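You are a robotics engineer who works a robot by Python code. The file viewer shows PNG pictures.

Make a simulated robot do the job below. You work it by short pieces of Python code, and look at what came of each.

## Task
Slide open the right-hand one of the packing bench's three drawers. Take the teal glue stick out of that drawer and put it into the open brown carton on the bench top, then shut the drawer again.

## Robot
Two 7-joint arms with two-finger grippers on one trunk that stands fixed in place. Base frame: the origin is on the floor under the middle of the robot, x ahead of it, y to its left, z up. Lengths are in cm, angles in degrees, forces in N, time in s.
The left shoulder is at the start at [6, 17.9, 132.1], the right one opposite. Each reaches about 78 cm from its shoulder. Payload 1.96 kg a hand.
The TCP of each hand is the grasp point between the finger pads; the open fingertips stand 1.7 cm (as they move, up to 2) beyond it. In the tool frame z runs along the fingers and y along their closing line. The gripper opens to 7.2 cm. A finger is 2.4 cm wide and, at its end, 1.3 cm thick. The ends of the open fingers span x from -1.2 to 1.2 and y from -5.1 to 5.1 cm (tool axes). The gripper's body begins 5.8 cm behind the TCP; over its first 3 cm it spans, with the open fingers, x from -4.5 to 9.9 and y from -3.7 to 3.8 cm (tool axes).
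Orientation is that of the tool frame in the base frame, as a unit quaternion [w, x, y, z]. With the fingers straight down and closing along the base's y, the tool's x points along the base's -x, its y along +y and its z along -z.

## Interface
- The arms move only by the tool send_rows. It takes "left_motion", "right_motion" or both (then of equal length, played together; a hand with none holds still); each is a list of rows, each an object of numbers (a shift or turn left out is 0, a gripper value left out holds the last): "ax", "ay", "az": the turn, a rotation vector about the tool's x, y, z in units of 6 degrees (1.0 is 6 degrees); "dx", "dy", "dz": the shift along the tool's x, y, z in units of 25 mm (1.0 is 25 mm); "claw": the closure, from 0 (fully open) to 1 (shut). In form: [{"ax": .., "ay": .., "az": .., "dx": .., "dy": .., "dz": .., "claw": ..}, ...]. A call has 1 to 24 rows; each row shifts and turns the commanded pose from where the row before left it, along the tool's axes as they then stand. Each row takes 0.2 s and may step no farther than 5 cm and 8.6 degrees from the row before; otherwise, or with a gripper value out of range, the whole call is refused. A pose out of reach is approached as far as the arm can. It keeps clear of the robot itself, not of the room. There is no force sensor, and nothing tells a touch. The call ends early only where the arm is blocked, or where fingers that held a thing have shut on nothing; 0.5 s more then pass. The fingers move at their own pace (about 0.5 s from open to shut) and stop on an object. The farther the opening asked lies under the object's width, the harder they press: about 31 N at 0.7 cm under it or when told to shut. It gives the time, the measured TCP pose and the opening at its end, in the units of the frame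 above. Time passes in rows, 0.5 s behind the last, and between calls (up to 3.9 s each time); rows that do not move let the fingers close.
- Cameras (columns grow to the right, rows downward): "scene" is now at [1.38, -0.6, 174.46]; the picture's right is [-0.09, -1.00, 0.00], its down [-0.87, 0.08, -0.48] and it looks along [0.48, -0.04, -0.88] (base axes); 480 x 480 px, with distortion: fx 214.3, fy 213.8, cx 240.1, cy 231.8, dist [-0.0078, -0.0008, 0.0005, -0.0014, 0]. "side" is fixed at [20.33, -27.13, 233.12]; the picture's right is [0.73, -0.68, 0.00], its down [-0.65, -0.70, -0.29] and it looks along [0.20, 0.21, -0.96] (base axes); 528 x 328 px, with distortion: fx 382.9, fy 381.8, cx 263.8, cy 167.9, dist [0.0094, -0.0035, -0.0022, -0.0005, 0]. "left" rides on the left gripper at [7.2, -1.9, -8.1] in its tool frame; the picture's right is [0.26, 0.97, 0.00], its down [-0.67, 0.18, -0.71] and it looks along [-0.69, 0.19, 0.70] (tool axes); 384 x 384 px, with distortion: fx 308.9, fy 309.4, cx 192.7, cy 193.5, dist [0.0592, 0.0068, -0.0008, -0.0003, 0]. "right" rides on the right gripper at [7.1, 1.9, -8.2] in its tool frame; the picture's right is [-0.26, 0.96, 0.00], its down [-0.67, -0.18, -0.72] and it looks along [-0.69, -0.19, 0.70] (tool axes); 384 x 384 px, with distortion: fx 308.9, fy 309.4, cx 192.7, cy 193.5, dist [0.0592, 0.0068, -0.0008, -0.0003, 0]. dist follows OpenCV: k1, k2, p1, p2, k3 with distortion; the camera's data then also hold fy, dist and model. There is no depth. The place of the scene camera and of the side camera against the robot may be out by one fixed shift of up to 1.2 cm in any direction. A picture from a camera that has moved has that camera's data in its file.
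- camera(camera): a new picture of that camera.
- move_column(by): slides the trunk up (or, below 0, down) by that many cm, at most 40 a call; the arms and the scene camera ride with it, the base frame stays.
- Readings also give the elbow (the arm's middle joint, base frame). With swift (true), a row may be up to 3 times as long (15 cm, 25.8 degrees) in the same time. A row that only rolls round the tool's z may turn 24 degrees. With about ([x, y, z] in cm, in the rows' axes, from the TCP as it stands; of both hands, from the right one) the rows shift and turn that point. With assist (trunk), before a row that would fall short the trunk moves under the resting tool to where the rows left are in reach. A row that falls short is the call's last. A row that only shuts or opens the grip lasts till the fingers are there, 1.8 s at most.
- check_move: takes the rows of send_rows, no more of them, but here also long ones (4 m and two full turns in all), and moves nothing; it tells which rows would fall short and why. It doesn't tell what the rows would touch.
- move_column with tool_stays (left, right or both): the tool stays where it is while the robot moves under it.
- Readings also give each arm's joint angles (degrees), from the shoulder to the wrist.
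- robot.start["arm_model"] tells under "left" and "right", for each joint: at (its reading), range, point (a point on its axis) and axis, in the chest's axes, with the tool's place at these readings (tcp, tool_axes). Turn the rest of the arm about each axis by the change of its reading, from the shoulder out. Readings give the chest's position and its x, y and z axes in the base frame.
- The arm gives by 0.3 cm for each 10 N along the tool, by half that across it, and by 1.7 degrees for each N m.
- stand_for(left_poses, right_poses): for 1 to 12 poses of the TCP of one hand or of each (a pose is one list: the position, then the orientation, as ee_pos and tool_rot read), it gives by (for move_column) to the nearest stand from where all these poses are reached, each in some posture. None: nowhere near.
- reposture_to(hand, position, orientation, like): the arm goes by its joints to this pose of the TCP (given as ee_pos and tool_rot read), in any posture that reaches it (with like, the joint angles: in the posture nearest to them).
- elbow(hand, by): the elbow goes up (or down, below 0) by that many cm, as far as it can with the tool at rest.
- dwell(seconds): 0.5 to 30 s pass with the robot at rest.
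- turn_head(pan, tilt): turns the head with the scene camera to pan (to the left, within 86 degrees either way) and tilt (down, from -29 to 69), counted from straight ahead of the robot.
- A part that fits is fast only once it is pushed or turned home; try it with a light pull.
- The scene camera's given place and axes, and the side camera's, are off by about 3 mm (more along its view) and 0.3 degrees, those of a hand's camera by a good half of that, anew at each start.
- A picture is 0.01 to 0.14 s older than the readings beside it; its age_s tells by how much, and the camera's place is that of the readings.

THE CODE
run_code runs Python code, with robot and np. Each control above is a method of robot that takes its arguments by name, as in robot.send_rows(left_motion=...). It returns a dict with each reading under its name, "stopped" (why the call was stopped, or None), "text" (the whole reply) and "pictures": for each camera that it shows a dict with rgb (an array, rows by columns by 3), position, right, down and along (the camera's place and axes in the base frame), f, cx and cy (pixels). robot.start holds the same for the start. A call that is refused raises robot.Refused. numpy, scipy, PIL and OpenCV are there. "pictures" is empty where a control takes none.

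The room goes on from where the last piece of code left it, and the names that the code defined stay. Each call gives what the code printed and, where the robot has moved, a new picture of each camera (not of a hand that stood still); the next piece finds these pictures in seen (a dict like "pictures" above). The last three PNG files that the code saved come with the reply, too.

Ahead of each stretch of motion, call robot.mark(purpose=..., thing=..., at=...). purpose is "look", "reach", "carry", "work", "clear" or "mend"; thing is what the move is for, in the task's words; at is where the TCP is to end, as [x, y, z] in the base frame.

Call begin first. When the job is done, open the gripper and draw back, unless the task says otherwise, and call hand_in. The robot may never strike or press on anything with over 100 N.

Request:
begin()

```text
The code runs in /workdir/runs/start0.
clock: 0.0
left_ee_pos: [49.37, 25.88, 120.24]
left_tool_rot: [0.003, 0.0, 1.0, 0.001]
left_width: 7.2
left_joint angles: [7.7, 28.7, -3.6, 95.9, 2.1, 54.9, -12.0]
left_elbow: [21.92, 20.42, 154.16]
right_ee_pos: [37.88, -13.34, 120.2]
right_tool_rot: [-0.001, 0.0, 1.0, -0.001]
right_width: 7.17
right_joint angles: [5.4, 8.1, 14.0, 126.1, -2.7, 46.0, 10.4]
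right_elbow: [13.39, -17.75, 158.52]
trunk travel left (down, up): [-86.6, 12.4]
chest position: [0.24, 0.06, 132.13]
chest axes: [[1.0, -0.0002, -0.0018], [0.0002, 1.0, -0.0003], [0.0018, 0.0003, 1.0]]
head pan, tilt: [-5.3, 61.2]
at 0 s; pictures: scene, right, left, side
```

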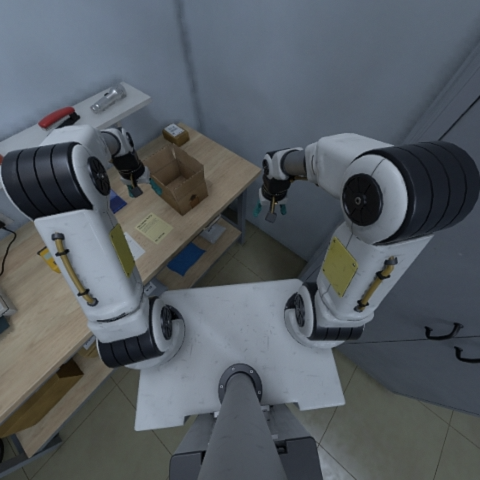

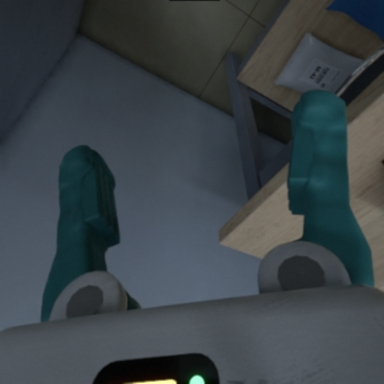

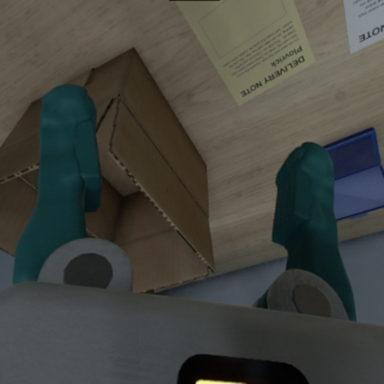

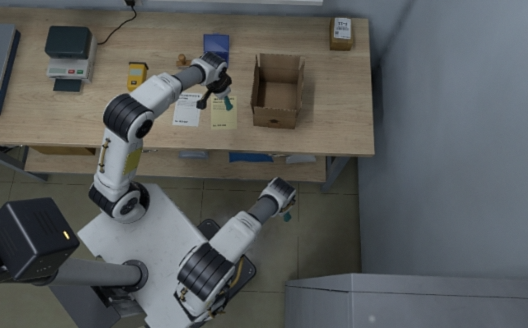

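```python
from PIL import Image
import cv2, json
s=robot.start
print(s.keys())
print(s['text'])
print(s['arm_model'])
for k,p in s['pictures'].items():
    print(k,{a:b for a,b in p.items() if a!='rgb'})
def up(p,name,box=None,k=3):
    im=Image.fromarray(p['rgb'])
    if box: im=im.crop(box)
    im=im.resize((im.width*k,im.height*k),Image.BICUBIC); im.save(name)
up(s['pictures']['scene'],'a.png',(0,60,300,400),4)
up(s['pictures']['side'],'b.png',None,3)
```

```text
dict_keys(['stopped', 'text', 'clock', 'left_ee_pos', 'left_tool_rot', 'left_width', 'left_joint angles', 'left_elbow', 'right_ee_pos', 'right_tool_rot', 'right_width', 'right_joint angles', 'right_elbow', 'trunk travel left (down, up)', 'chest position', 'chest axes', 'head pan, tilt', 'pictures', 'arm_model'])
clock: 0.0
left_ee_pos: [49.37, 25.88, 120.24]
left_tool_rot: [0.003, 0.0, 1.0, 0.001]
left_width: 7.2
left_joint angles: [7.7, 28.7, -3.6, 95.9, 2.1, 54.9, -12.0]
left_elbow: [21.92, 20.42, 154.16]
right_ee_pos: [37.88, -13.34, 120.2]
right_tool_rot: [-0.001, 0.0, 1.0, -0.001]
right_width: 7.17
right_joint angles: [5.4, 8.1, 14.0, 126.1, -2.7, 46.0, 10.4]
right_elbow: [13.39, -17.75, 158.52]
trunk travel left (down, up): [-86.6, 12.4]
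chest position: [0.24, 0.06, 132.13]
chest axes: [[1.0, -0.0002, -0.0018], [0.0002, 1.0, -0.0003], [0.0018, 0.0003, 1.0]]
head pan, tilt: [-5.3, 61.2]
{'left': {'at': [7.69, 28.72, -3.56, 95.94, 2.1, 54.92, -12.02], 'range': [[-129.0, 129.0], [-18.0, 155.0], [-147.0, 147.0], [2.0, 147.0], [-164.0, 164.0], [-115.0, 55.0], [-172.0, 172.0]], 'point': [[5.79, 17.82, -9.95], [5.77, 17.82, 0.05], [9.61, 18.33, 7.16], [21.55, 20.16, 22.1], [31.57, 22.16, 19.27], [48.73, 25.81, 7.21], [48.8, 25.82, 0.21]], 'axis': [[-0.0018, -0.0003, 1.0], [-0.1338, 0.991, 0.0001], [-0.4747, -0.0641, -0.8778], [-0.1876, 0.9818, 0.0298], [-0.8062, -0.1713, 0.5663], [-0.2081, 0.9781, -0.0004], [-0.0101, -0.0017, 0.9999]], 'slides': [False, False, False, False, False, False, False], 'tcp': [48.92, 25.84, -11.59], 'tool_axes': [[-0.9999, 0.0001, -0.0101], [0.0001, 1.0, 0.0017], [0.0101, 0.0017, -0.9999]]}, 'right': {'at': [5.38, 8.11, 14.01, 126.13, -2.74, 45.99, 10.39], 'range': [[-129.0, 129.0], [-18.0, 155.0], [-147.0, 147.0], [2.0, 147.0], [-164.0, 164.0], [-115.0, 55.0], [-172.0, 172.0]], 'point': [[5.79, -17.89, -9.96], [5.77, -17.89, 0.04], [6.89, -18.0, 8.06], [12.89, -17.74, 26.31], [22.38, -16.16, 21.85], [37.48, -13.4, 7.1], [37.5, -13.4, 0.1]], 'axis': [[0.0018, 0.0003, -1.0], [0.0937, 0.9956, 0.0005], [0.1387, -0.0135, 0.9902], [-0.1477, 0.9884, 0.0342], [0.7092, 0.1299, -0.693], [-0.1805, 0.9836, -0.0003], [0.0025, 0.0002, -1.0]], 'slides': [False, False, False, False, False, False, False], 'tcp': [37.53, -13.4, -11.7], 'tool_axes': [[-1.0, -0.0001, -0.0025], [-0.0001, 1.0, 0.0002], [0.0025, 0.0002, -1.0]]}}
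scene {'position': array([  1.38,  -0.6 , 174.46]), 'right': array([-9.210e-02, -9.957e-01,  5.000e-04]), 'down': array([-0.8736,  0.0806, -0.48  ]), 'along': array([ 0.4779, -0.0446, -0.8773]), 'f': 214.3, 'cx': 240.1, 'cy': 231.8, 'fy': 213.8, 'dist': array([-0.0078, -0.0008,  0.0005, -0.0014,  0.    ]), 'model': 'radial', 'age_s': 0.099}
right {'position': array([ 30.81, -11.33, 128.41]), 'right': array([ 0.2619,  0.965 , -0.001 ]), 'down': array([ 0.6756, -0.1826,  0.7143]), 'along': array([ 0.6892, -0.1878, -0.6998]), 'f': 308.9, 'cx': 192.7, 'cy': 193.5, 'fy': 309.4, 'dist': array([ 0.0592,  0.0068, -0.0008, -0.0003,  0.    ]), 'model': 'radial', 'age_s': 0.093}
left {'position': array([ 42.09,  24.  , 128.31]), 'right': array([-0.2621,  0.9651, -0.0016]), 'down': array([0.6692, 0.1829, 0.7202]), 'along': array([ 0.6954,  0.1876, -0.6937]), 'f': 308.9, 'cx': 192.7, 'cy': 193.5, 'fy': 309.4, 'dist': array([ 0.0592,  0.0068, -0.0008, -0.0003,  0.    ]), 'model': 'radial', 'age_s': 0.08}
side {'position': array([ 20.33, -27.13, 233.12]), 'right': array([ 0.7349, -0.6782,  0.    ]), 'down': array([-0.6493, -0.7035, -0.2891]), 'along': array([ 0.196 ,  0.2124, -0.9573]), 'f': 382.9, 'cx': 263.8, 'cy': 167.9, 'fy': 381.8, 'dist': array([ 0.0094, -0.0035, -0.0022, -0.0005,  0.    ]), 'model': 'radial', 'age_s': 0.105}
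at 0 s; pictures: a.png, b.png
```

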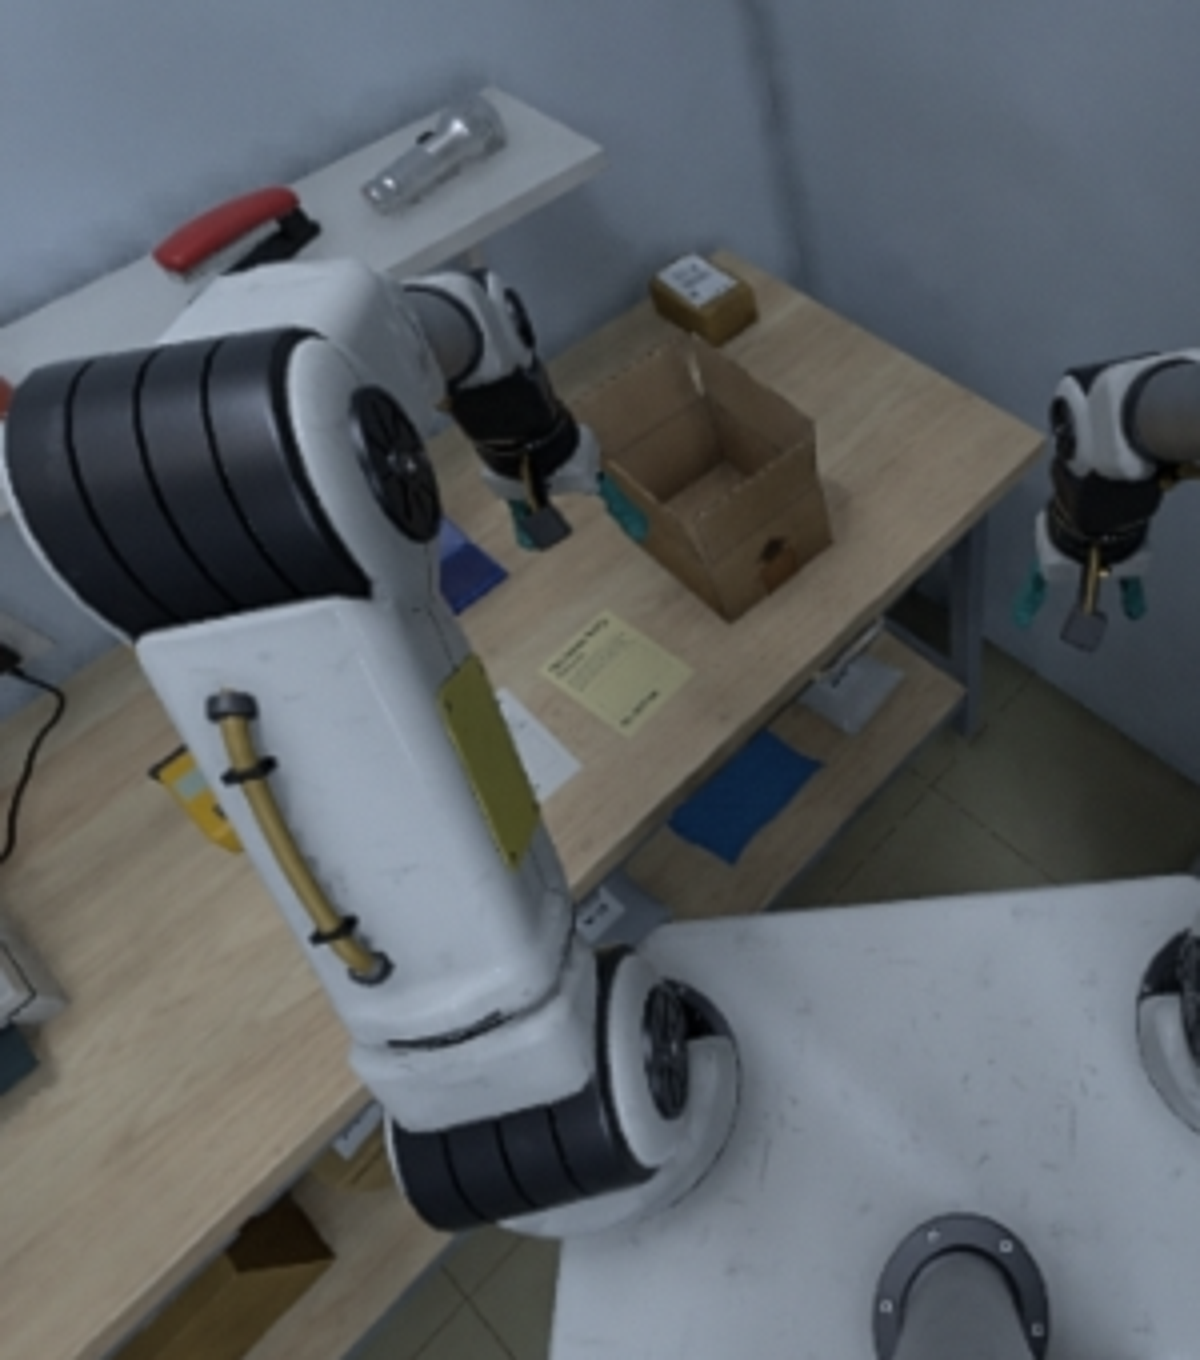

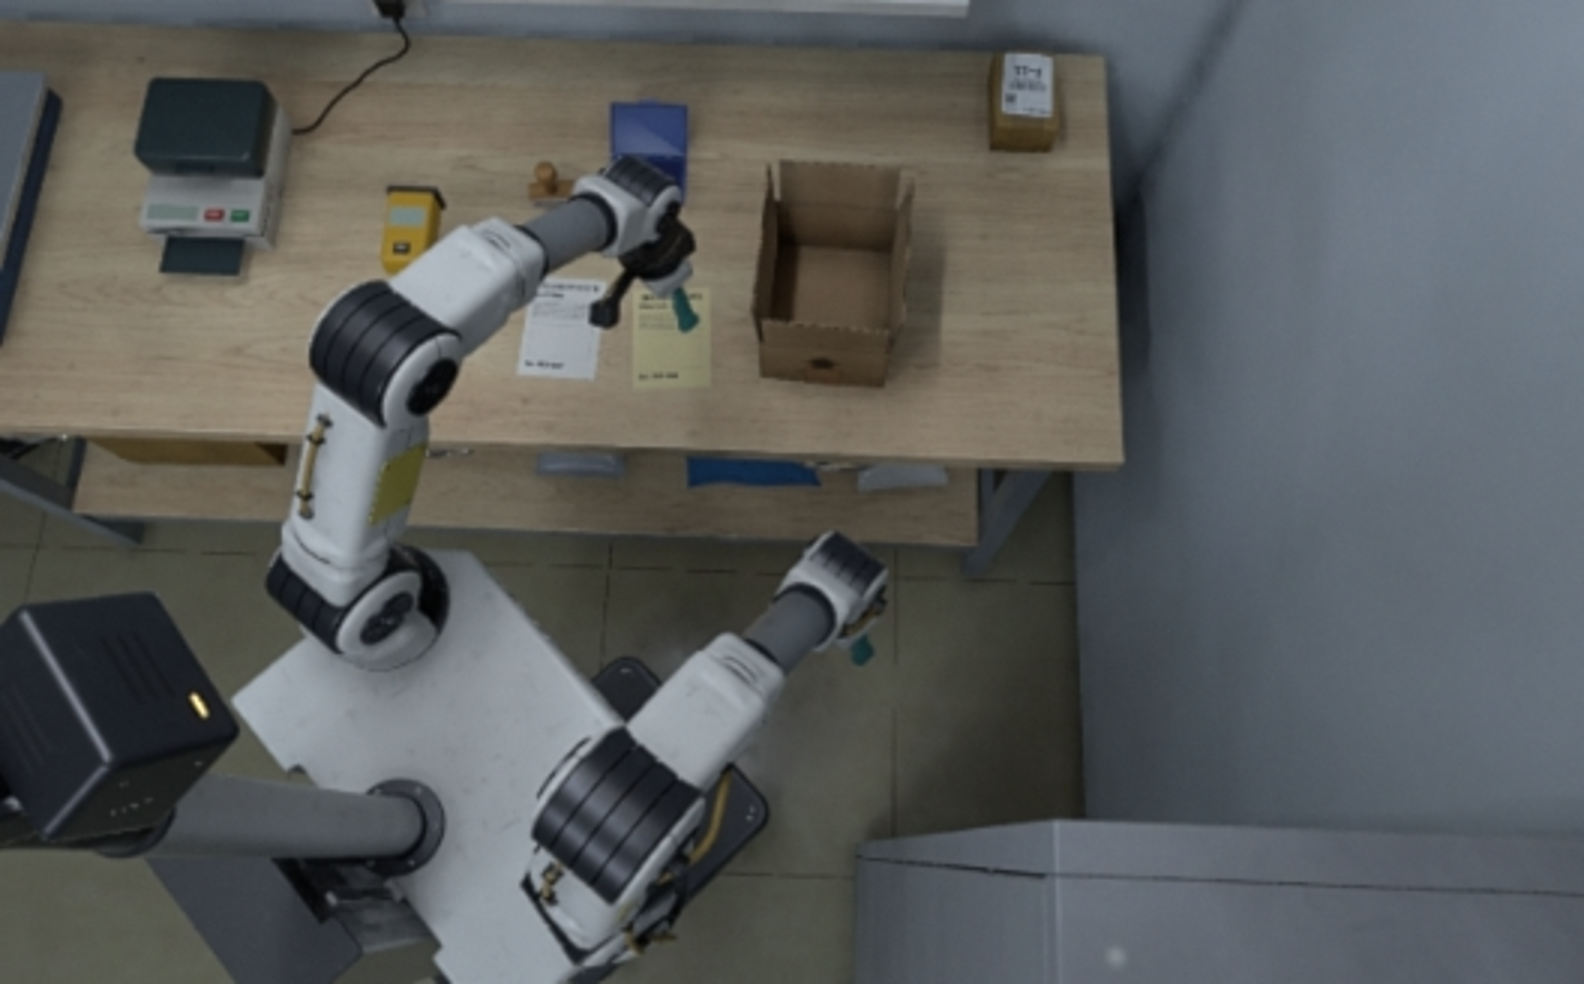

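```python
from scipy.spatial.transform import Rotation as Rot
P0=s['pictures']
def K(p): return np.array([[p['f'],0,p['cx']],[0,p.get('fy',p['f']),p['cy']],[0,0,1]])
def ray(p,uv):
    n=cv2.undistortPoints(np.array([[uv]],float),K(p),np.array(p['dist'],float))[0,0]
    d=n[0]*np.array(p['right'])+n[1]*np.array(p['down'])+np.array(p['along'])
    return np.array(p['position'],float),d/np.linalg.norm(d)
def proj(p,X):
    X=np.atleast_2d(np.array(X,float))-p['position']
    c=np.stack([X@p['right'],X@p['down'],X@p['along']],1)
    return cv2.projectPoints(c,np.zeros(3),np.zeros(3),K(p),np.array(p['dist'],float))[0][:,0]
def tri(*obs):
    A=np.zeros((3,3));b=np.zeros(3);R=[]
    for p,uv in obs:
        o,d=ray(p,uv);M=np.eye(3)-np.outer(d,d);A+=M;b+=M@o;R.append((o,M))
    X=np.linalg.solve(A,b)
    return X.round(2),[round(float(np.linalg.norm(M@(X-o))),2) for o,M in R]
def onz(p,uv,z):
    o,d=ray(p,uv);return (o+d*(z-o[2])/d[2]).round(2)
sc=lambda u,v:((u+.5)/4-.5,(v+.5)/4-.5+60)
sd=lambda u,v:((u+.5)/3-.5,(v+.5)/3-.5)
S,D=P0['scene'],P0['side']
print('front right corner',tri((S,sc(1046,436)),(D,sd(1124,462))))
print('back right corner',tri((S,sc(722,250)),(D,sd(1105,57))))
print('carton fl bottom',tri((S,sc(729,622)),(D,sd(760,377))))
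print('carton fr bottom',tri((S,sc(833,541)),(D,sd(884,387))))
print('carton fl top',tri((S,sc(686,517)),(D,sd(762,319))))
print('carton fr top',tri((S,sc(813,437)),(D,sd(889,331))))
print('yellow',tri((S,sc(629,736)),(D,sd(633,387))),tri((S,sc(693,673)),(D,sd(710,386))))
up(P0['right'],'a.png',None,3)
up(P0['scene'],'b.png',(170,190,260,280),12)
up(P0['side'],'c.png',(230,130,350,190),12)
```

```text
front right corner (array([ 86.68, -20.35,  88.07]), [0.25, 0.25])
back right corner (array([131.9 ,  25.34,  87.9 ]), [0.51, 0.51])
carton fl bottom (array([58.75, 21.18, 89.89]), [0.32, 0.32])
carton fr bottom (array([70.32,  8.94, 89.07]), [0.27, 0.27])
carton fl top (array([ 59.11,  20.78, 108.16]), [0.63, 0.63])
carton fr top (array([ 69.08,   8.78, 108.1 ]), [0.06, 0.06])
yellow (array([45.34, 31.93, 88.97]), [0.21, 0.21]) (array([53.39, 25.56, 87.84]), [0.37, 0.37])
at 0 s; pictures: a.png, b.png, c.png
```

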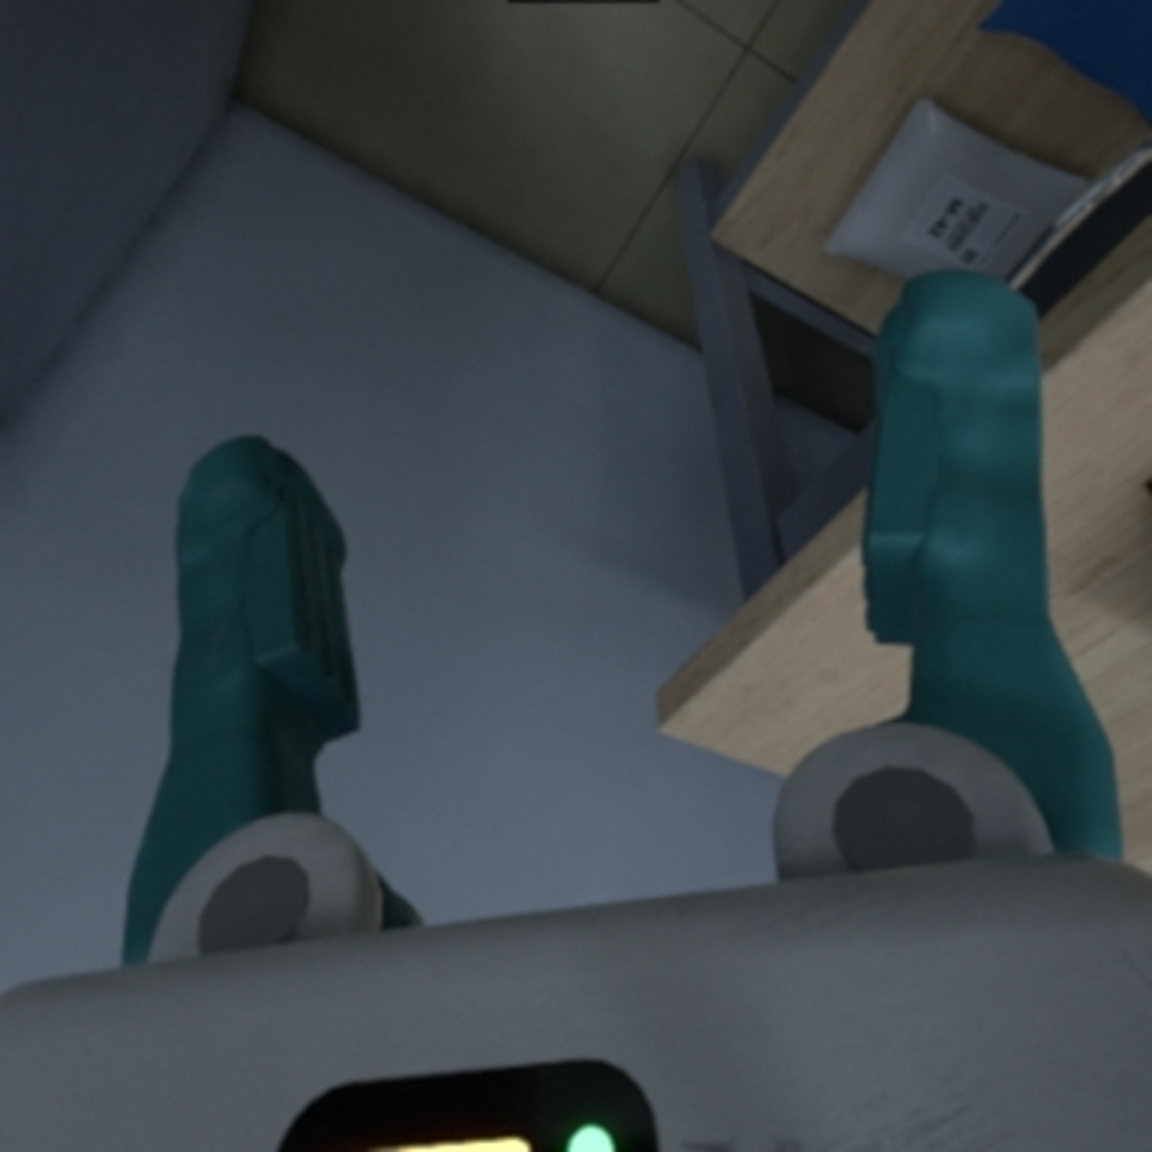

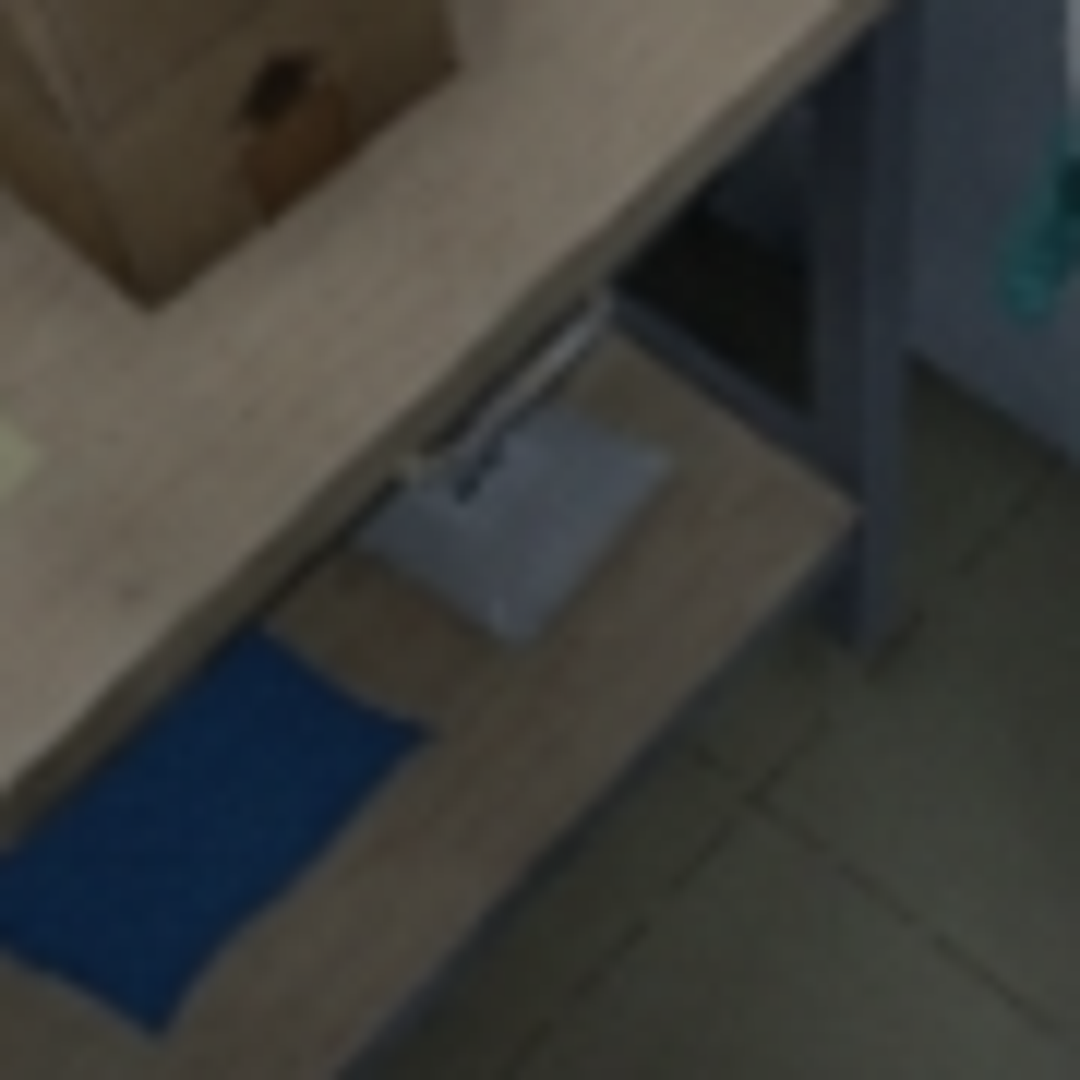

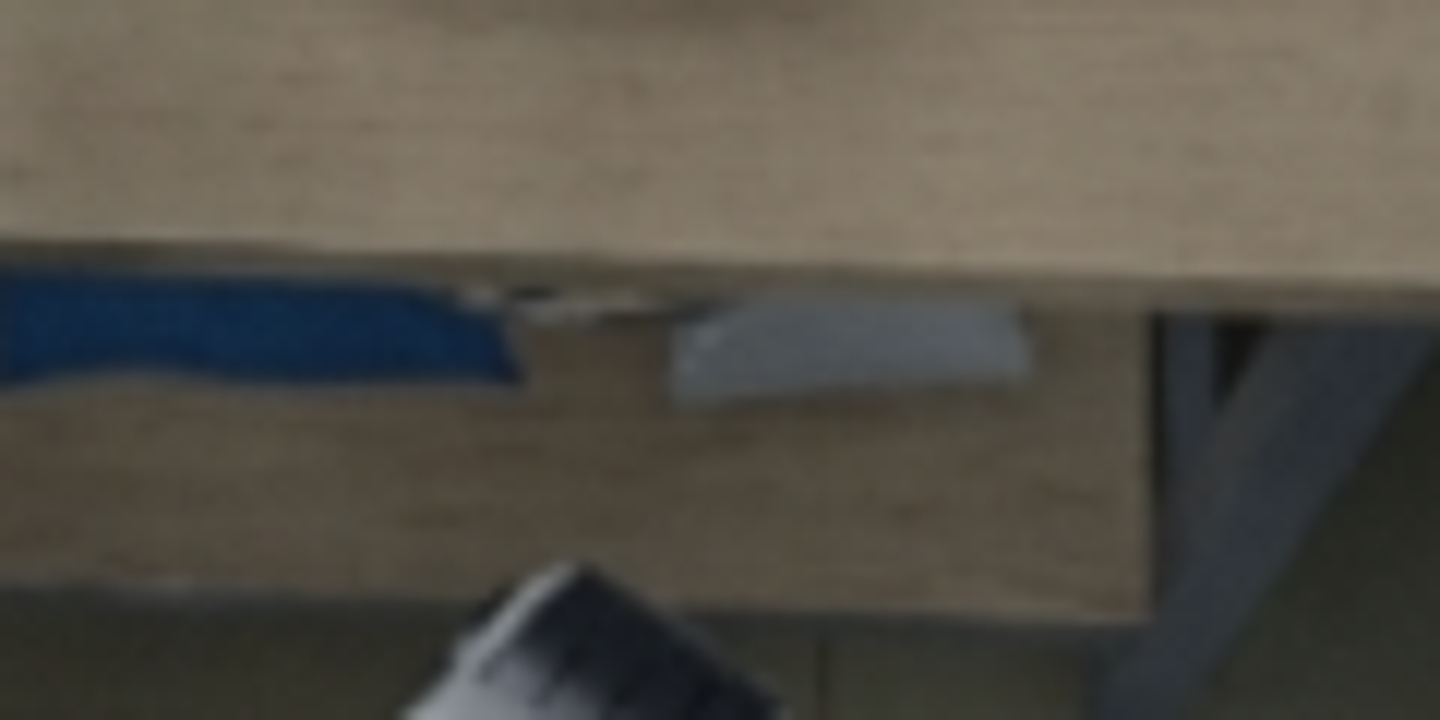

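```python
Rr=P0['right']
r3=lambda u,v:((u+.5)/3-.5,(v+.5)/3-.5)
print('corner',tri((S,sc(1046,436)),(D,sd(1124,462)),(Rr,r3(660,729))))
print('corner low',tri((S,sc(1043,447)),(D,sd(1122,470)),(Rr,r3(658,692))))
for uv in [(1124,461),(900,455),(500,443),(200,434),(5,428)]:
    print(onz(D,sd(*uv),88))
for uv in [(1046,436),(800,668),(580,880),(350,1098),(80,1358)]:
    print(onz(S,sc(*uv),88))
for uv in [(660,729),(860,540),(1148,280)]:
    print(onz(Rr,r3(*uv),88))
b=lambda u,v:(170+(u+.5)/12-.5,190+(v+.5)/12-.5)
c=lambda u,v:(230+(u+.5)/12-.5,130+(v+.5)/12-.5)
print('handle mid',tri((S,b(515,400)),(D,c(595,310))))
print('handle left',tri((S,b(405,470)),(D,c(470,295))))
print('handle mid',tri((S,b(515,400)),(D,c(595,310)),(Rr,r3(1085,200))))
def up2(p,name,box=None,k=3,g=0.6):
    a=(255*(p['rgb']/255.)**g).astype(np.uint8)
    im=Image.fromarray(a)
    if box: im=im.crop(box)
    im.resize((im.width*k,im.height*k),Image.BICUBIC).save(name)
up2(Rr,'a.png',(300,20,384,130),10)
up2(S,'b.png',(0,220,240,480),5)
```

```text
corner (array([ 86.49, -20.34,  88.43]), [0.26, 0.27, 0.1])
corner low (array([ 87.42, -20.52,  84.68]), [0.65, 0.6, 0.21])
[ 86.68 -20.47  88.  ]
[65.33  0.42 88.  ]
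[27.11 37.98 88.  ]
[-1.63 66.13 88.  ]
[-20.29  84.4   88.  ]
[ 86.92 -20.17  88.  ]
[52.95 13.52 88.  ]
[29.78 36.   88.  ]
[11.09 54.53 88.  ]
[-6.71 71.83 88.  ]
[ 87.25 -20.47  88.  ]
[71.57 -5.19 88.  ]
[58.42  8.13 88.  ]
handle mid (array([61.48,  8.03, 76.03]), [0.65, 0.65])
handle left (array([59.18, 12.59, 74.15]), [1.28, 1.28])
handle mid (array([60.29,  8.2 , 77.82]), [0.43, 1.27, 1.21])
at 0 s; pictures: a.png, b.png
```

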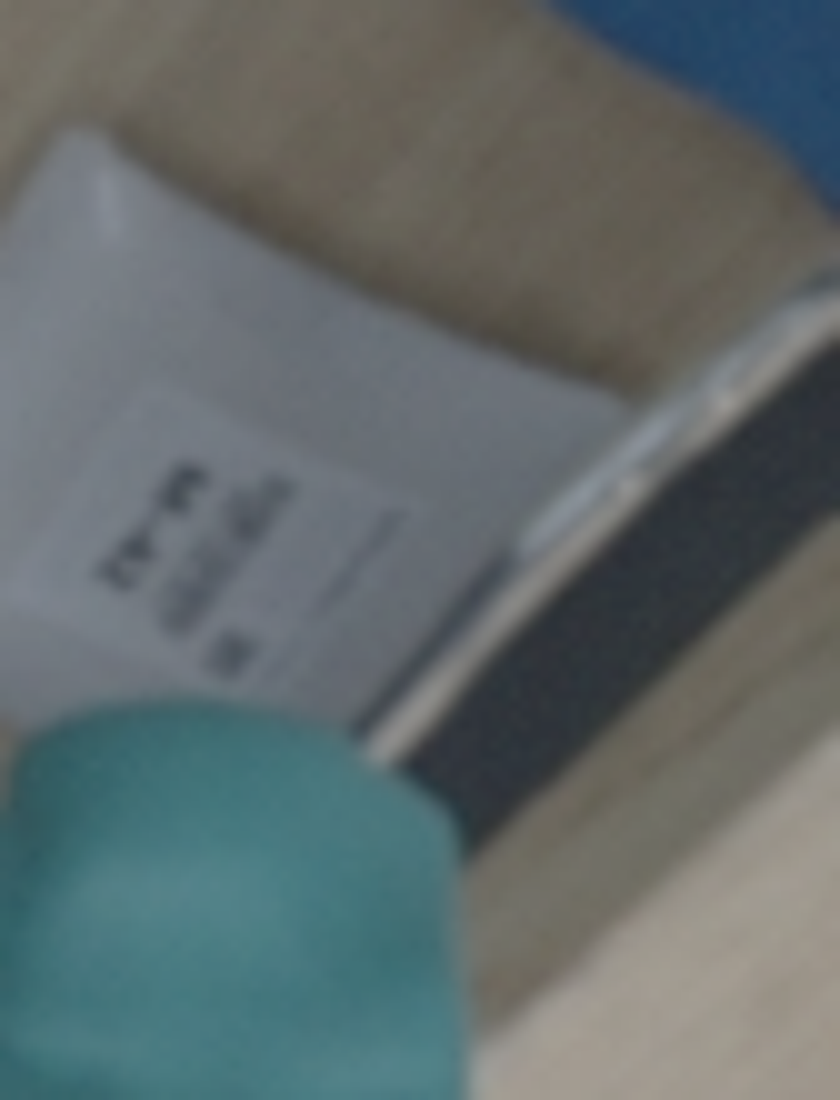

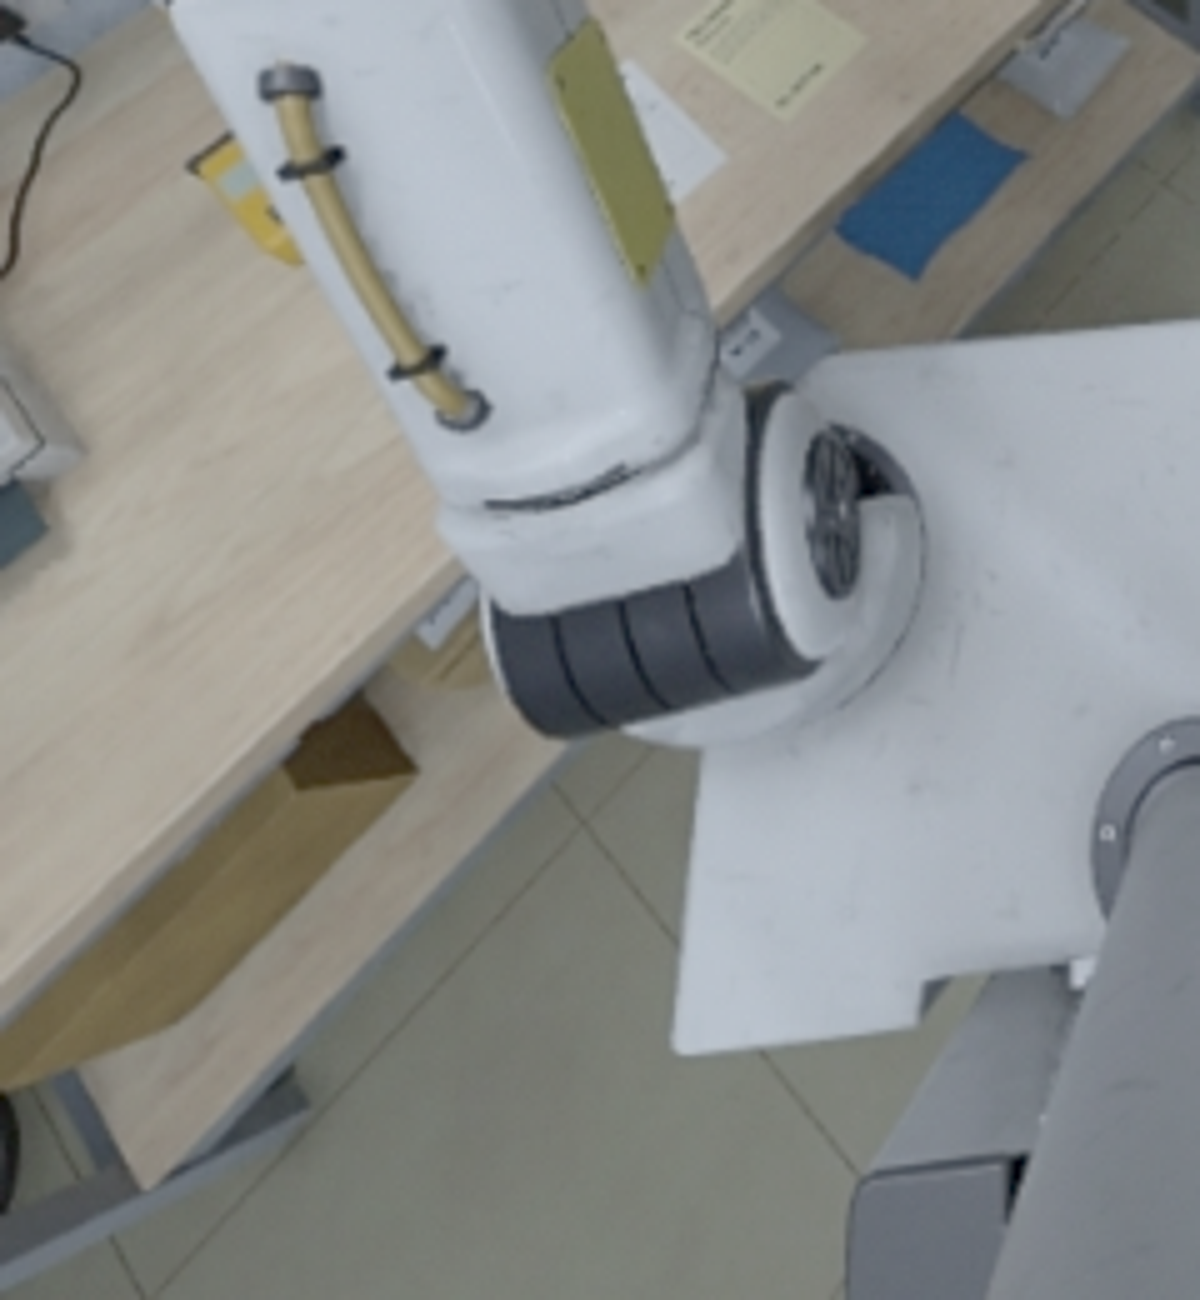

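```python
ang=np.arctan2(84.4+20.47,-20.29-86.68); 
U=-np.array([np.cos(ang),np.sin(ang),0]); N=np.array([-U[1],U[0],0]); Z=np.array([0,0,1.])
print(U,N)
def toB(X): X=np.array(X,float); return np.array([X@U,X@N,X[2]]).round(2)
def fromB(u,n,z): return u*U+n*N+z*Z
up2(P0['left'],'a.png',None,3,0.7)
up2(S,'b.png',(130,130,220,225),12,0.7)
up2(D,'c.png',(235,45,325,135),12,0.7)
```

```text
[ 0.71408135 -0.70006273 -0.        ] [0.70006273 0.71408135 0.        ]
at 0 s; pictures: a.png, b.png, c.png
```

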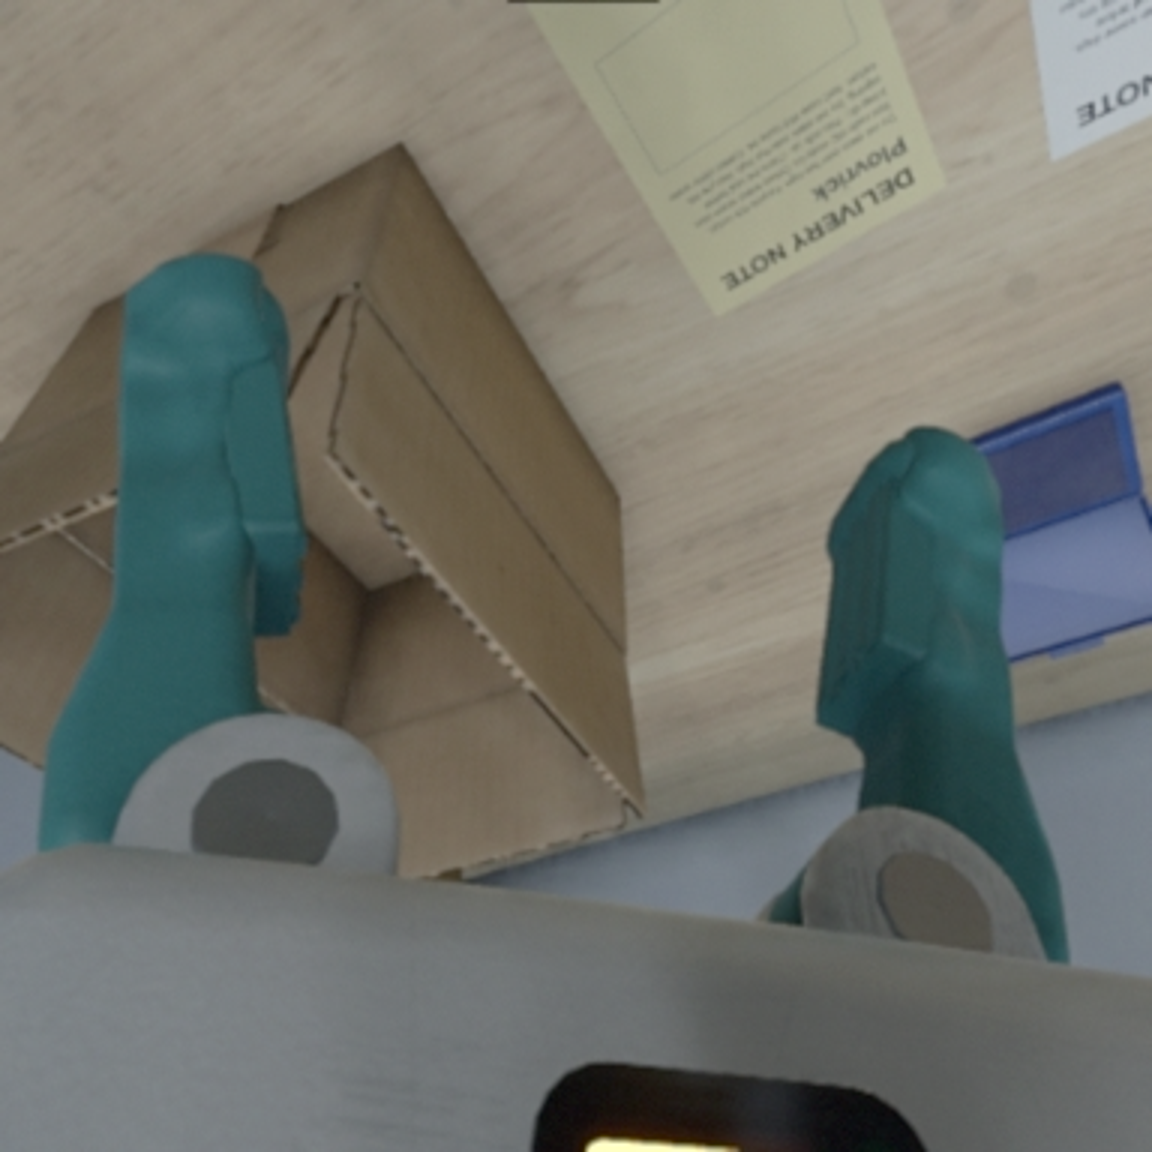

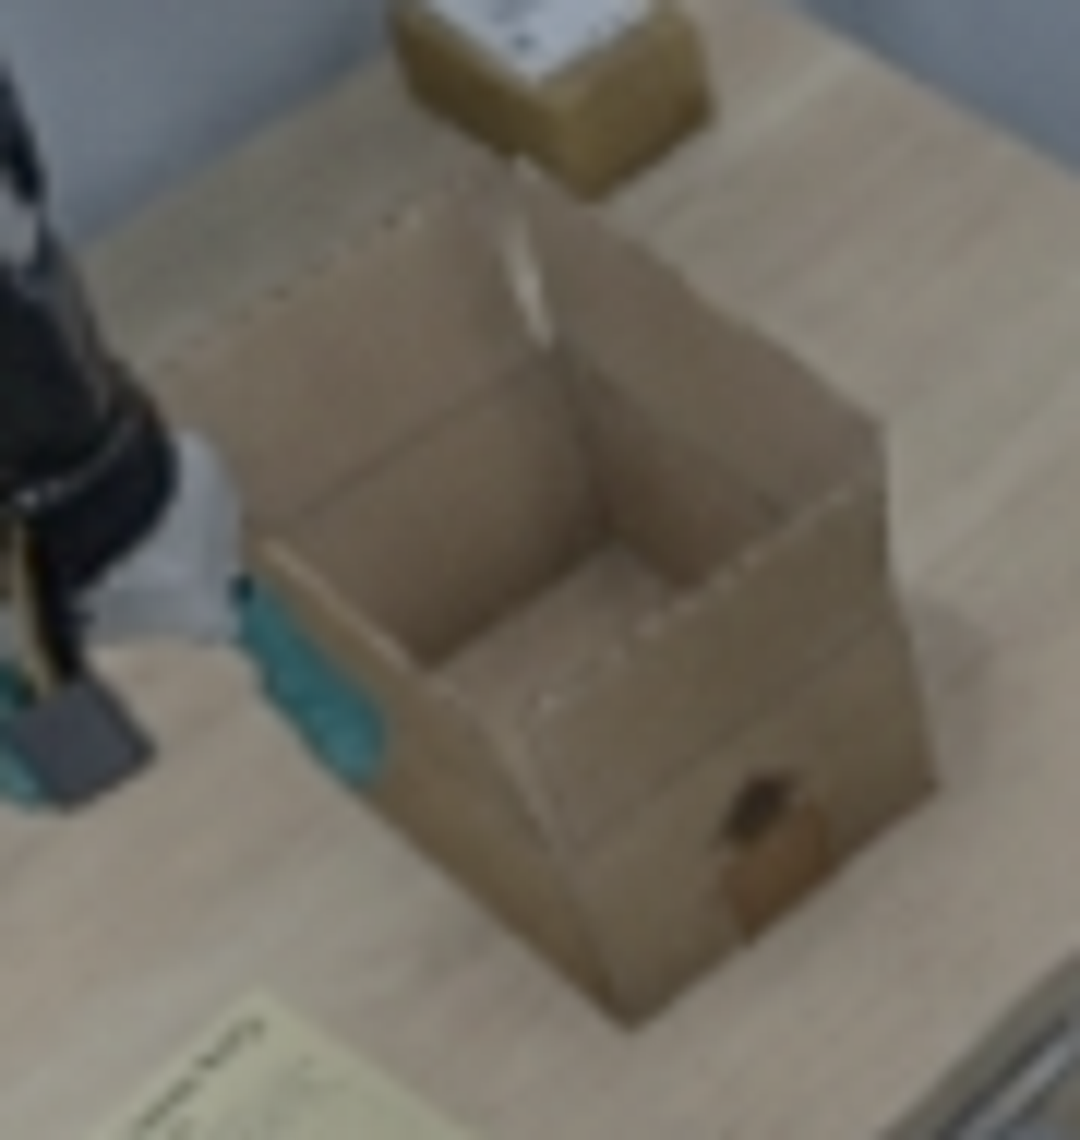

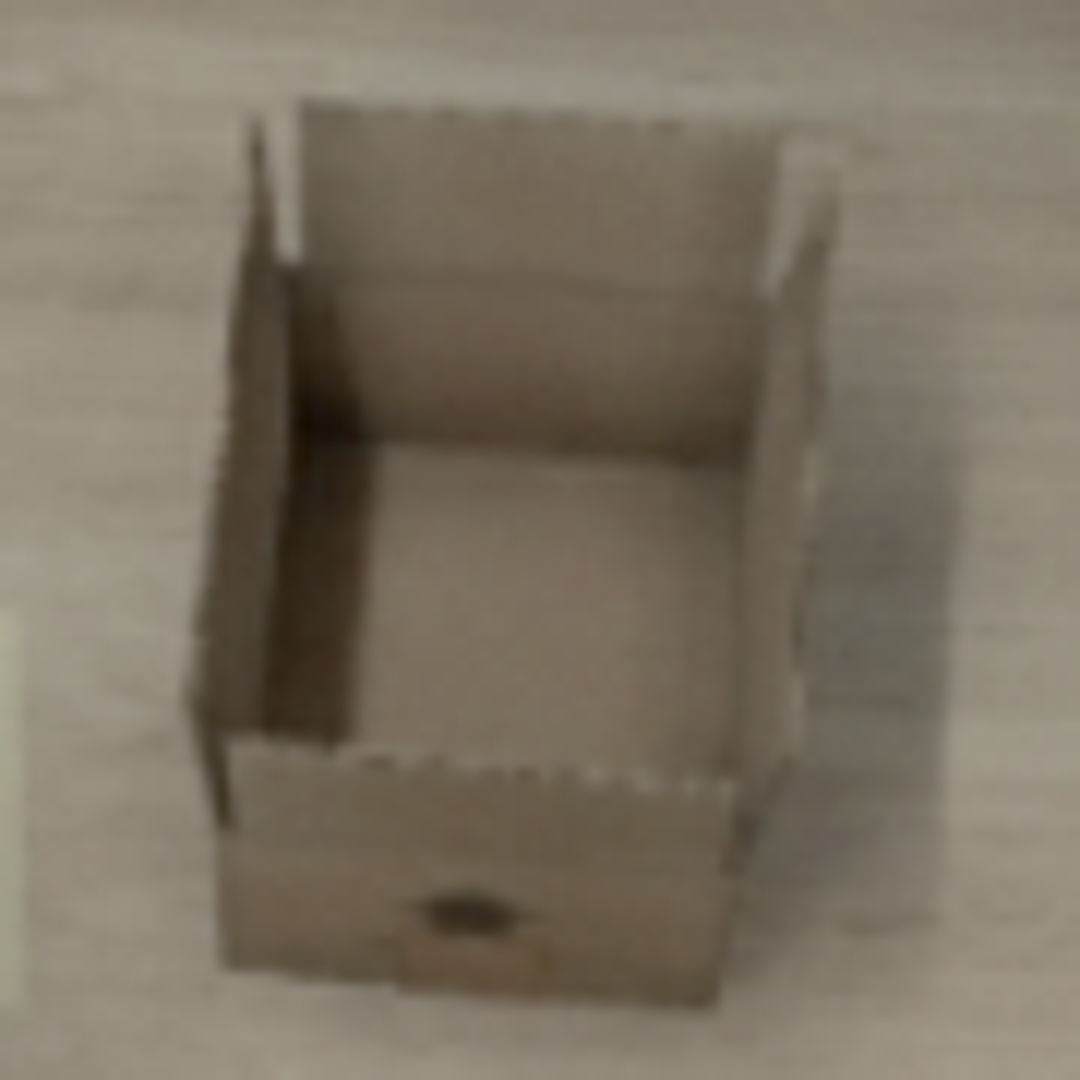

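```python
L=P0['left']
b=lambda u,v:(130+(u+.5)/12-.5,130+(v+.5)/12-.5)
c=lambda u,v:(235+(u+.5)/12-.5,45+(v+.5)/12-.5)
def show(n,r): print(n,r[0],toB(r[0]),r[1])
show('fl bot',tri((S,b(630,1033)),(D,c(222,968)),(L,r3(402,143))))
show('fr bot',tri((S,b(940,787)),(D,c(716,1008)),(L,r3(95,310))))
show('fl fold',tri((S,b(570,862)),(D,c(228,830)),(L,r3(358,288))))
show('left flap front top',tri((D,c(190,700)),(L,r3(329,455))))
show('left flap back top',tri((D,c(255,112)),(L,r3(642,815))))
show('bl fold',tri((D,c(285,265)),(L,r3(626,657))))
show('br bot',tri((S,b(615,542)),(D,c(745,470)),(L,r3(369,590))))
show('br fold',tri((S,b(550,348)),(D,c(770,298))))
show('front flap l top',tri((S,b(522,718)),(D,c(230,740))))
show('front flap r top',tri((S,b(878,470)),(D,c(738,786))))
show('right flap f top',tri((S,b(880,425)),(D,c(797,750))))
show('right flap b top',tri((S,b(520,160)),(D,c(838,165))))
print('bl bot',onz(L,r3(620,497),88.2),toB(onz(L,r3(620,497),88.2)))
AM=s['arm_model']
def fk(hand,q,cz):
    m=AM[hand]; R=np.eye(3); t=np.zeros(3); pts=[]
    for i in range(7):
        p=np.array(m['point'][i]); a=np.array(m['axis'][i]); a=a/np.linalg.norm(a)
        pts.append(R@p+t)
        Ri=Rot.from_rotvec(a*np.radians(q[i]-m['at'][i])).as_matrix()
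        t=R@(p-Ri@p)+t; R=R@Ri
    off=np.array([0.24,0.06,cz])
    T=R@np.array(m['tool_axes']).T
    return R@np.array(m['tcp'])+t+off,T,np.array(pts)+off
print(fk('left',s['left_joint angles'],132.13))
def quat(R): x,y,z,w=Rot.from_matrix(R).as_quat(); return [w,x,y,z]
def mat(q): return Rot.from_quat([q[1],q[2],q[3],q[0]]).as_matrix()
def frame(z,x):
    z=np.array(z,float);z/=np.linalg.norm(z);x=np.array(x,float);x=x-z*(x@z);x/=np.linalg.norm(x)
    return np.stack([x,np.cross(z,x),z],1)
from scipy.optimize import least_squares
def ik(hand,p,R,cz,q0,w=0.01):
    rg=np.array(AM[hand]['range']);q0=np.clip(np.array(q0,float),rg[:,0]+.01,rg[:,1]-.01)
    def f(q):
        a,T,_=fk(hand,q,cz)
        return np.r_[a-p,20*Rot.from_matrix(T@R.T).as_rotvec(),w*(q-q0)*0.1]
    r=least_squares(f,q0,bounds=(rg[:,0],rg[:,1]))
    return r.x.round(1),round(float(np.linalg.norm(r.fun[:6])),2)
for sx in (1,-1):
  for tilt in (10,20):
    zt=N*np.cos(np.radians(tilt))-Z*np.sin(np.radians(tilt))
    R=frame(zt,sx*U)
    for cz in (116,110):
        q=s['right_joint angles']
        for n in (36,49,35,22):
            q,e=ik('right',fromB(38.3,n,76.5),R,cz,q); print(sx,tilt,cz,n,q,e,fk('right',q,cz)[2][3].round(0))
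```

```text
fl bot [58.6  21.13 89.73] [27.05 56.11 89.73] [0.31, 0.26, 0.24]
fr bot [69.79  8.77 89.65] [43.7  55.12 89.65] [0.37, 0.27, 0.3]
fl fold [59.27 21.03 99.85] [27.6  56.51 99.85] [0.22, 0.15, 0.19]
left flap front top [ 58.79  21.61 108.73] [ 26.85  56.59 108.73] [0.01, 0.01]
left flap back top [ 73.57  35.03 109.16] [ 28.01  76.52 109.16] [0.1, 0.1]
bl fold [ 74.23  34.71 100.43] [ 28.71  76.75 100.43] [0.3, 0.3]
br bot [84.62 22.61 89.92] [44.6  75.38 89.92] [0.43, 0.22, 0.22]
br fold [ 85.07  22.97 100.32] [ 44.67  75.96 100.32] [0.19, 0.19]
front flap l top [ 59.06  20.42 107.99] [ 27.88  55.93 107.99] [0.29, 0.29]
front flap r top [ 69.06   8.78 108.19] [ 43.17  54.62 108.19] [0.11, 0.11]
right flap f top [ 71.24   8.58 108.13] [ 44.86  56.   108.13] [0.23, 0.23]
right flap b top [ 85.82  21.86 108.66] [ 45.98  75.69 108.66] [0.29, 0.29]
bl bot [75.   35.28 88.2 ] [28.86 77.7  88.2 ]
(array([ 49.18677971,  25.94359385, 120.5756319 ]), array([[-0.99988519, -0.00101824,  0.0114263 ],
       [-0.00100926,  0.99999834,  0.00228992],
       [-0.01142879,  0.00227736, -0.99988455]]), array([[  6.03      ,  17.88      , 122.18      ],
       [  6.00999948,  17.87999965, 132.18      ],
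       [  9.84745033,  18.39033941, 139.29135179],
       [ 21.78150722,  20.2240945 , 154.23563927],
       [ 31.80275742,  22.23321257, 151.41654562],
       [ 48.97184126,  25.9025019 , 139.37534235],
       [ 49.05112774,  25.91663121, 132.37544849]]))
1 10 116 36 [ -9.4  94.8  -3.5  78.7 -37.  -76.7 -83.1] 0.0 [ 32. -14. 110.]
1 10 116 49 [-16.9 109.2  -0.5  37.5 -36.8 -51.8 -69.9] 0.0 [ 29. -11. 104.]
1 10 116 35 [ -9.5  94.5  -4.6  80.5 -36.7 -78.6 -83.2] 0.0 [ 32. -14. 111.]
1 10 116 22 [ -2.7  95.1 -12.6  97.2 -43.1 -97.5 -89.1] 0.0 [ 33. -17. 110.]
1 10 110 36 [ -6.7  81.7  -0.8  92.7 -39.8 -76.1 -85.7] 0.0 [ 33. -15. 111.]
1 10 110 49 [-14.4  91.8   3.5  60.6 -37.5 -55.1 -76.2] 0.0 [ 32. -11. 106.]
1 10 110 35 [ -6.3  81.4  -1.4  94.4 -40.2 -77.6 -86.2] 0.0 [ 33. -15. 111.]
1 10 110 22 [  1.2  81.7 -10.2 110.6 -49.2 -95.5 -92.4] 0.0 [ 33. -19. 111.]
1 20 116 36 [-10.   88.1  -3.1  85.  -38.2 -66.3 -82.7] 0.0 [ 33. -13. 114.]
1 20 116 49 [-17.3 100.5  -0.2  48.  -40.2 -43.6 -68.7] 0.0 [ 31. -10. 108.]
1 20 116 35 [-10.1  87.8  -4.2  86.8 -38.  -68.1 -82.9] 0.0 [ 33. -13. 114.]
1 20 116 22 [ -2.7  88.  -11.7 103.9 -44.5 -86.5 -89.7] 0.0 [ 33. -17. 114.]
1 20 110 36 [ -7.6  75.4  -0.7  97.3 -40.3 -64.7 -84.4] 0.0 [ 33. -14. 114.]
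1 20 110 49 [-15.   85.7   3.2  65.7 -40.3 -44.5 -73.4] 0.0 [ 32. -11. 109.]
1 20 110 35 [ -7.1  75.1  -1.3  99.1 -40.6 -66.3 -84.9] 0.0 [ 33. -15. 114.]
1 20 110 22 [  1.   74.7  -9.5 116.  -49.5 -83.7 -92. ] 0.0 [ 33. -19. 114.]
-1 10 116 36 [ 17.1  99.4  23.2  78.7 -63.6 -58.6  80.8] 0.0 [ 31. -24. 109.]
-1 10 116 49 [ -4.5 112.   28.2  37.5 -64.5 -43.8 101.2] 0.0 [ 30. -14. 103.]
-1 10 116 35 [ 15.9  98.   20.2  80.5 -61.6 -61.7  81.4] 0.0 [ 32. -24. 109.]
-1 10 116 22 [ 27.5  94.    8.5  97.2 -69.9 -75.3  76.4] 0.0 [ 30. -30. 111.]
-1 10 110 36 [ 24.4  89.8  29.3  92.7 -63.2 -53.9  75.1] 0.0 [ 31. -27. 107.]
-1 10 110 49 [  5.7  98.9  35.6  60.6 -62.3 -40.9  87.8] 0.0 [ 32. -18. 103.]
-1 10 110 35 [ 24.4  88.7  27.5  94.5 -62.9 -55.8  75.3] 0.0 [ 31. -28. 108.]
-1 10 110 22 [ 36.9  83.4  15.4 110.6 -73.9 -67.9  72.7] 0.0 [ 28. -33. 110.]
-1 20 116 36 [ 21.8  95.5  28.7  85.  -61.7 -44.1  75. ] 0.0 [ 31. -26. 110.]
-1 20 116 49 [ 1.000e-01  1.056e+02  3.350e+01  4.800e+01 -6.680e+01 -3.110e+01
  9.620e+01] 0.0 [ 31. -16. 106.]
-1 20 116 35 [ 19.9  93.5  25.   86.8 -59.8 -47.8  76.5] 0.0 [ 32. -26. 111.]
-1 20 116 22 [ 32.5  88.6  13.5 103.9 -69.  -60.5  72.8] 0.0 [ 29. -32. 113.]
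-1 20 110 36 [ 31.4  88.8  37.5  97.4 -59.  -36.9  66. ] 0.0 [ 30. -30. 108.]
-1 20 110 49 [ 11.3  97.7  44.9  65.7 -61.6 -24.5  78.6] 0.0 [ 32. -21. 104.]
-1 20 110 35 [ 31.4  87.3  35.6  99.1 -59.1 -38.9  66.9] 0.0 [ 30. -30. 109.]
-1 20 110 22 [ 45.9  80.5  23.8 116.  -72.5 -49.4  67.8] 0.0 [ 26. -36. 111.]
at 0 s; pictures: none, as the robot has not moved
```

```python
from scipy.spatial.transform import Slerp
from scipy.interpolate import PchipInterpolator
print('cabinet',toB(onz(D,sd(857,845),0)), 'wall',toB(onz(D,sd(1078,600),0)))
def rows_from(poses,claws=None):
    rows=[]
    for i in range(1,len(poses)):
        p0,R0=poses[i-1];p1,R1=poses[i]
        d=R0.T@(p1-p0)/2.5; a=np.degrees(Rot.from_matrix(R0.T@R1).as_rotvec())/6
        r=dict(dx=float(d[0]),dy=float(d[1]),dz=float(d[2]),ax=float(a[0]),ay=float(a[1]),az=float(a[2]))
        if claws is not None: r['claw']=float(claws[i])
        rows.append(r)
    return rows
def path(way,step=4.0,deg=7.5,claw=None,n=None,ease=True):
    P=np.array([w[0] for w in way],float);Rs=Rot.from_matrix([w[1] for w in way])
    seg=[max(np.linalg.norm(P[i+1]-P[i])/step,np.degrees((Rs[i].inv()*Rs[i+1]).magnitude())/deg,1e-3) for i in range(len(P)-1)]
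    T=np.r_[0,np.cumsum(seg)]
    if n is None: n=int(np.ceil(T[-1]+(1 if ease and T[-1]>2 else 0)))
    w=np.ones(n)
    if ease and n>=3: w[0]=w[-1]=0.5
    t=np.clip(np.r_[0,np.cumsum(w)]/w.sum()*T[-1],0,T[-1])
    pp=PchipInterpolator(T,P)(t);rr=Slerp(T,Rs)(t).as_matrix()
    poses=list(zip(pp,rr))
    cl=None if claw is None else np.linspace(claw[0],claw[1],n+1)
    return rows_from(poses,cl),poses
def pose(r,h): return np.array(r[h+'_ee_pos'],float),mat(r[h+'_tool_rot'])
def RH(tilt): return frame(N*np.cos(np.radians(tilt))-Z*np.sin(np.radians(tilt)),-U)
print(robot.stand_for(right_poses=[list(fromB(38.3,n,76))+quat(RH(15)) for n in (49,36,22)]))
```

```text
cabinet [46.05 -3.81  0.  ] wall [91.04 46.32  0.  ]
{'stopped': None, 'text': 'by: -40.0', 'by': -40.0, 'pictures': {}}
at 0 s; pictures: scene, side
```

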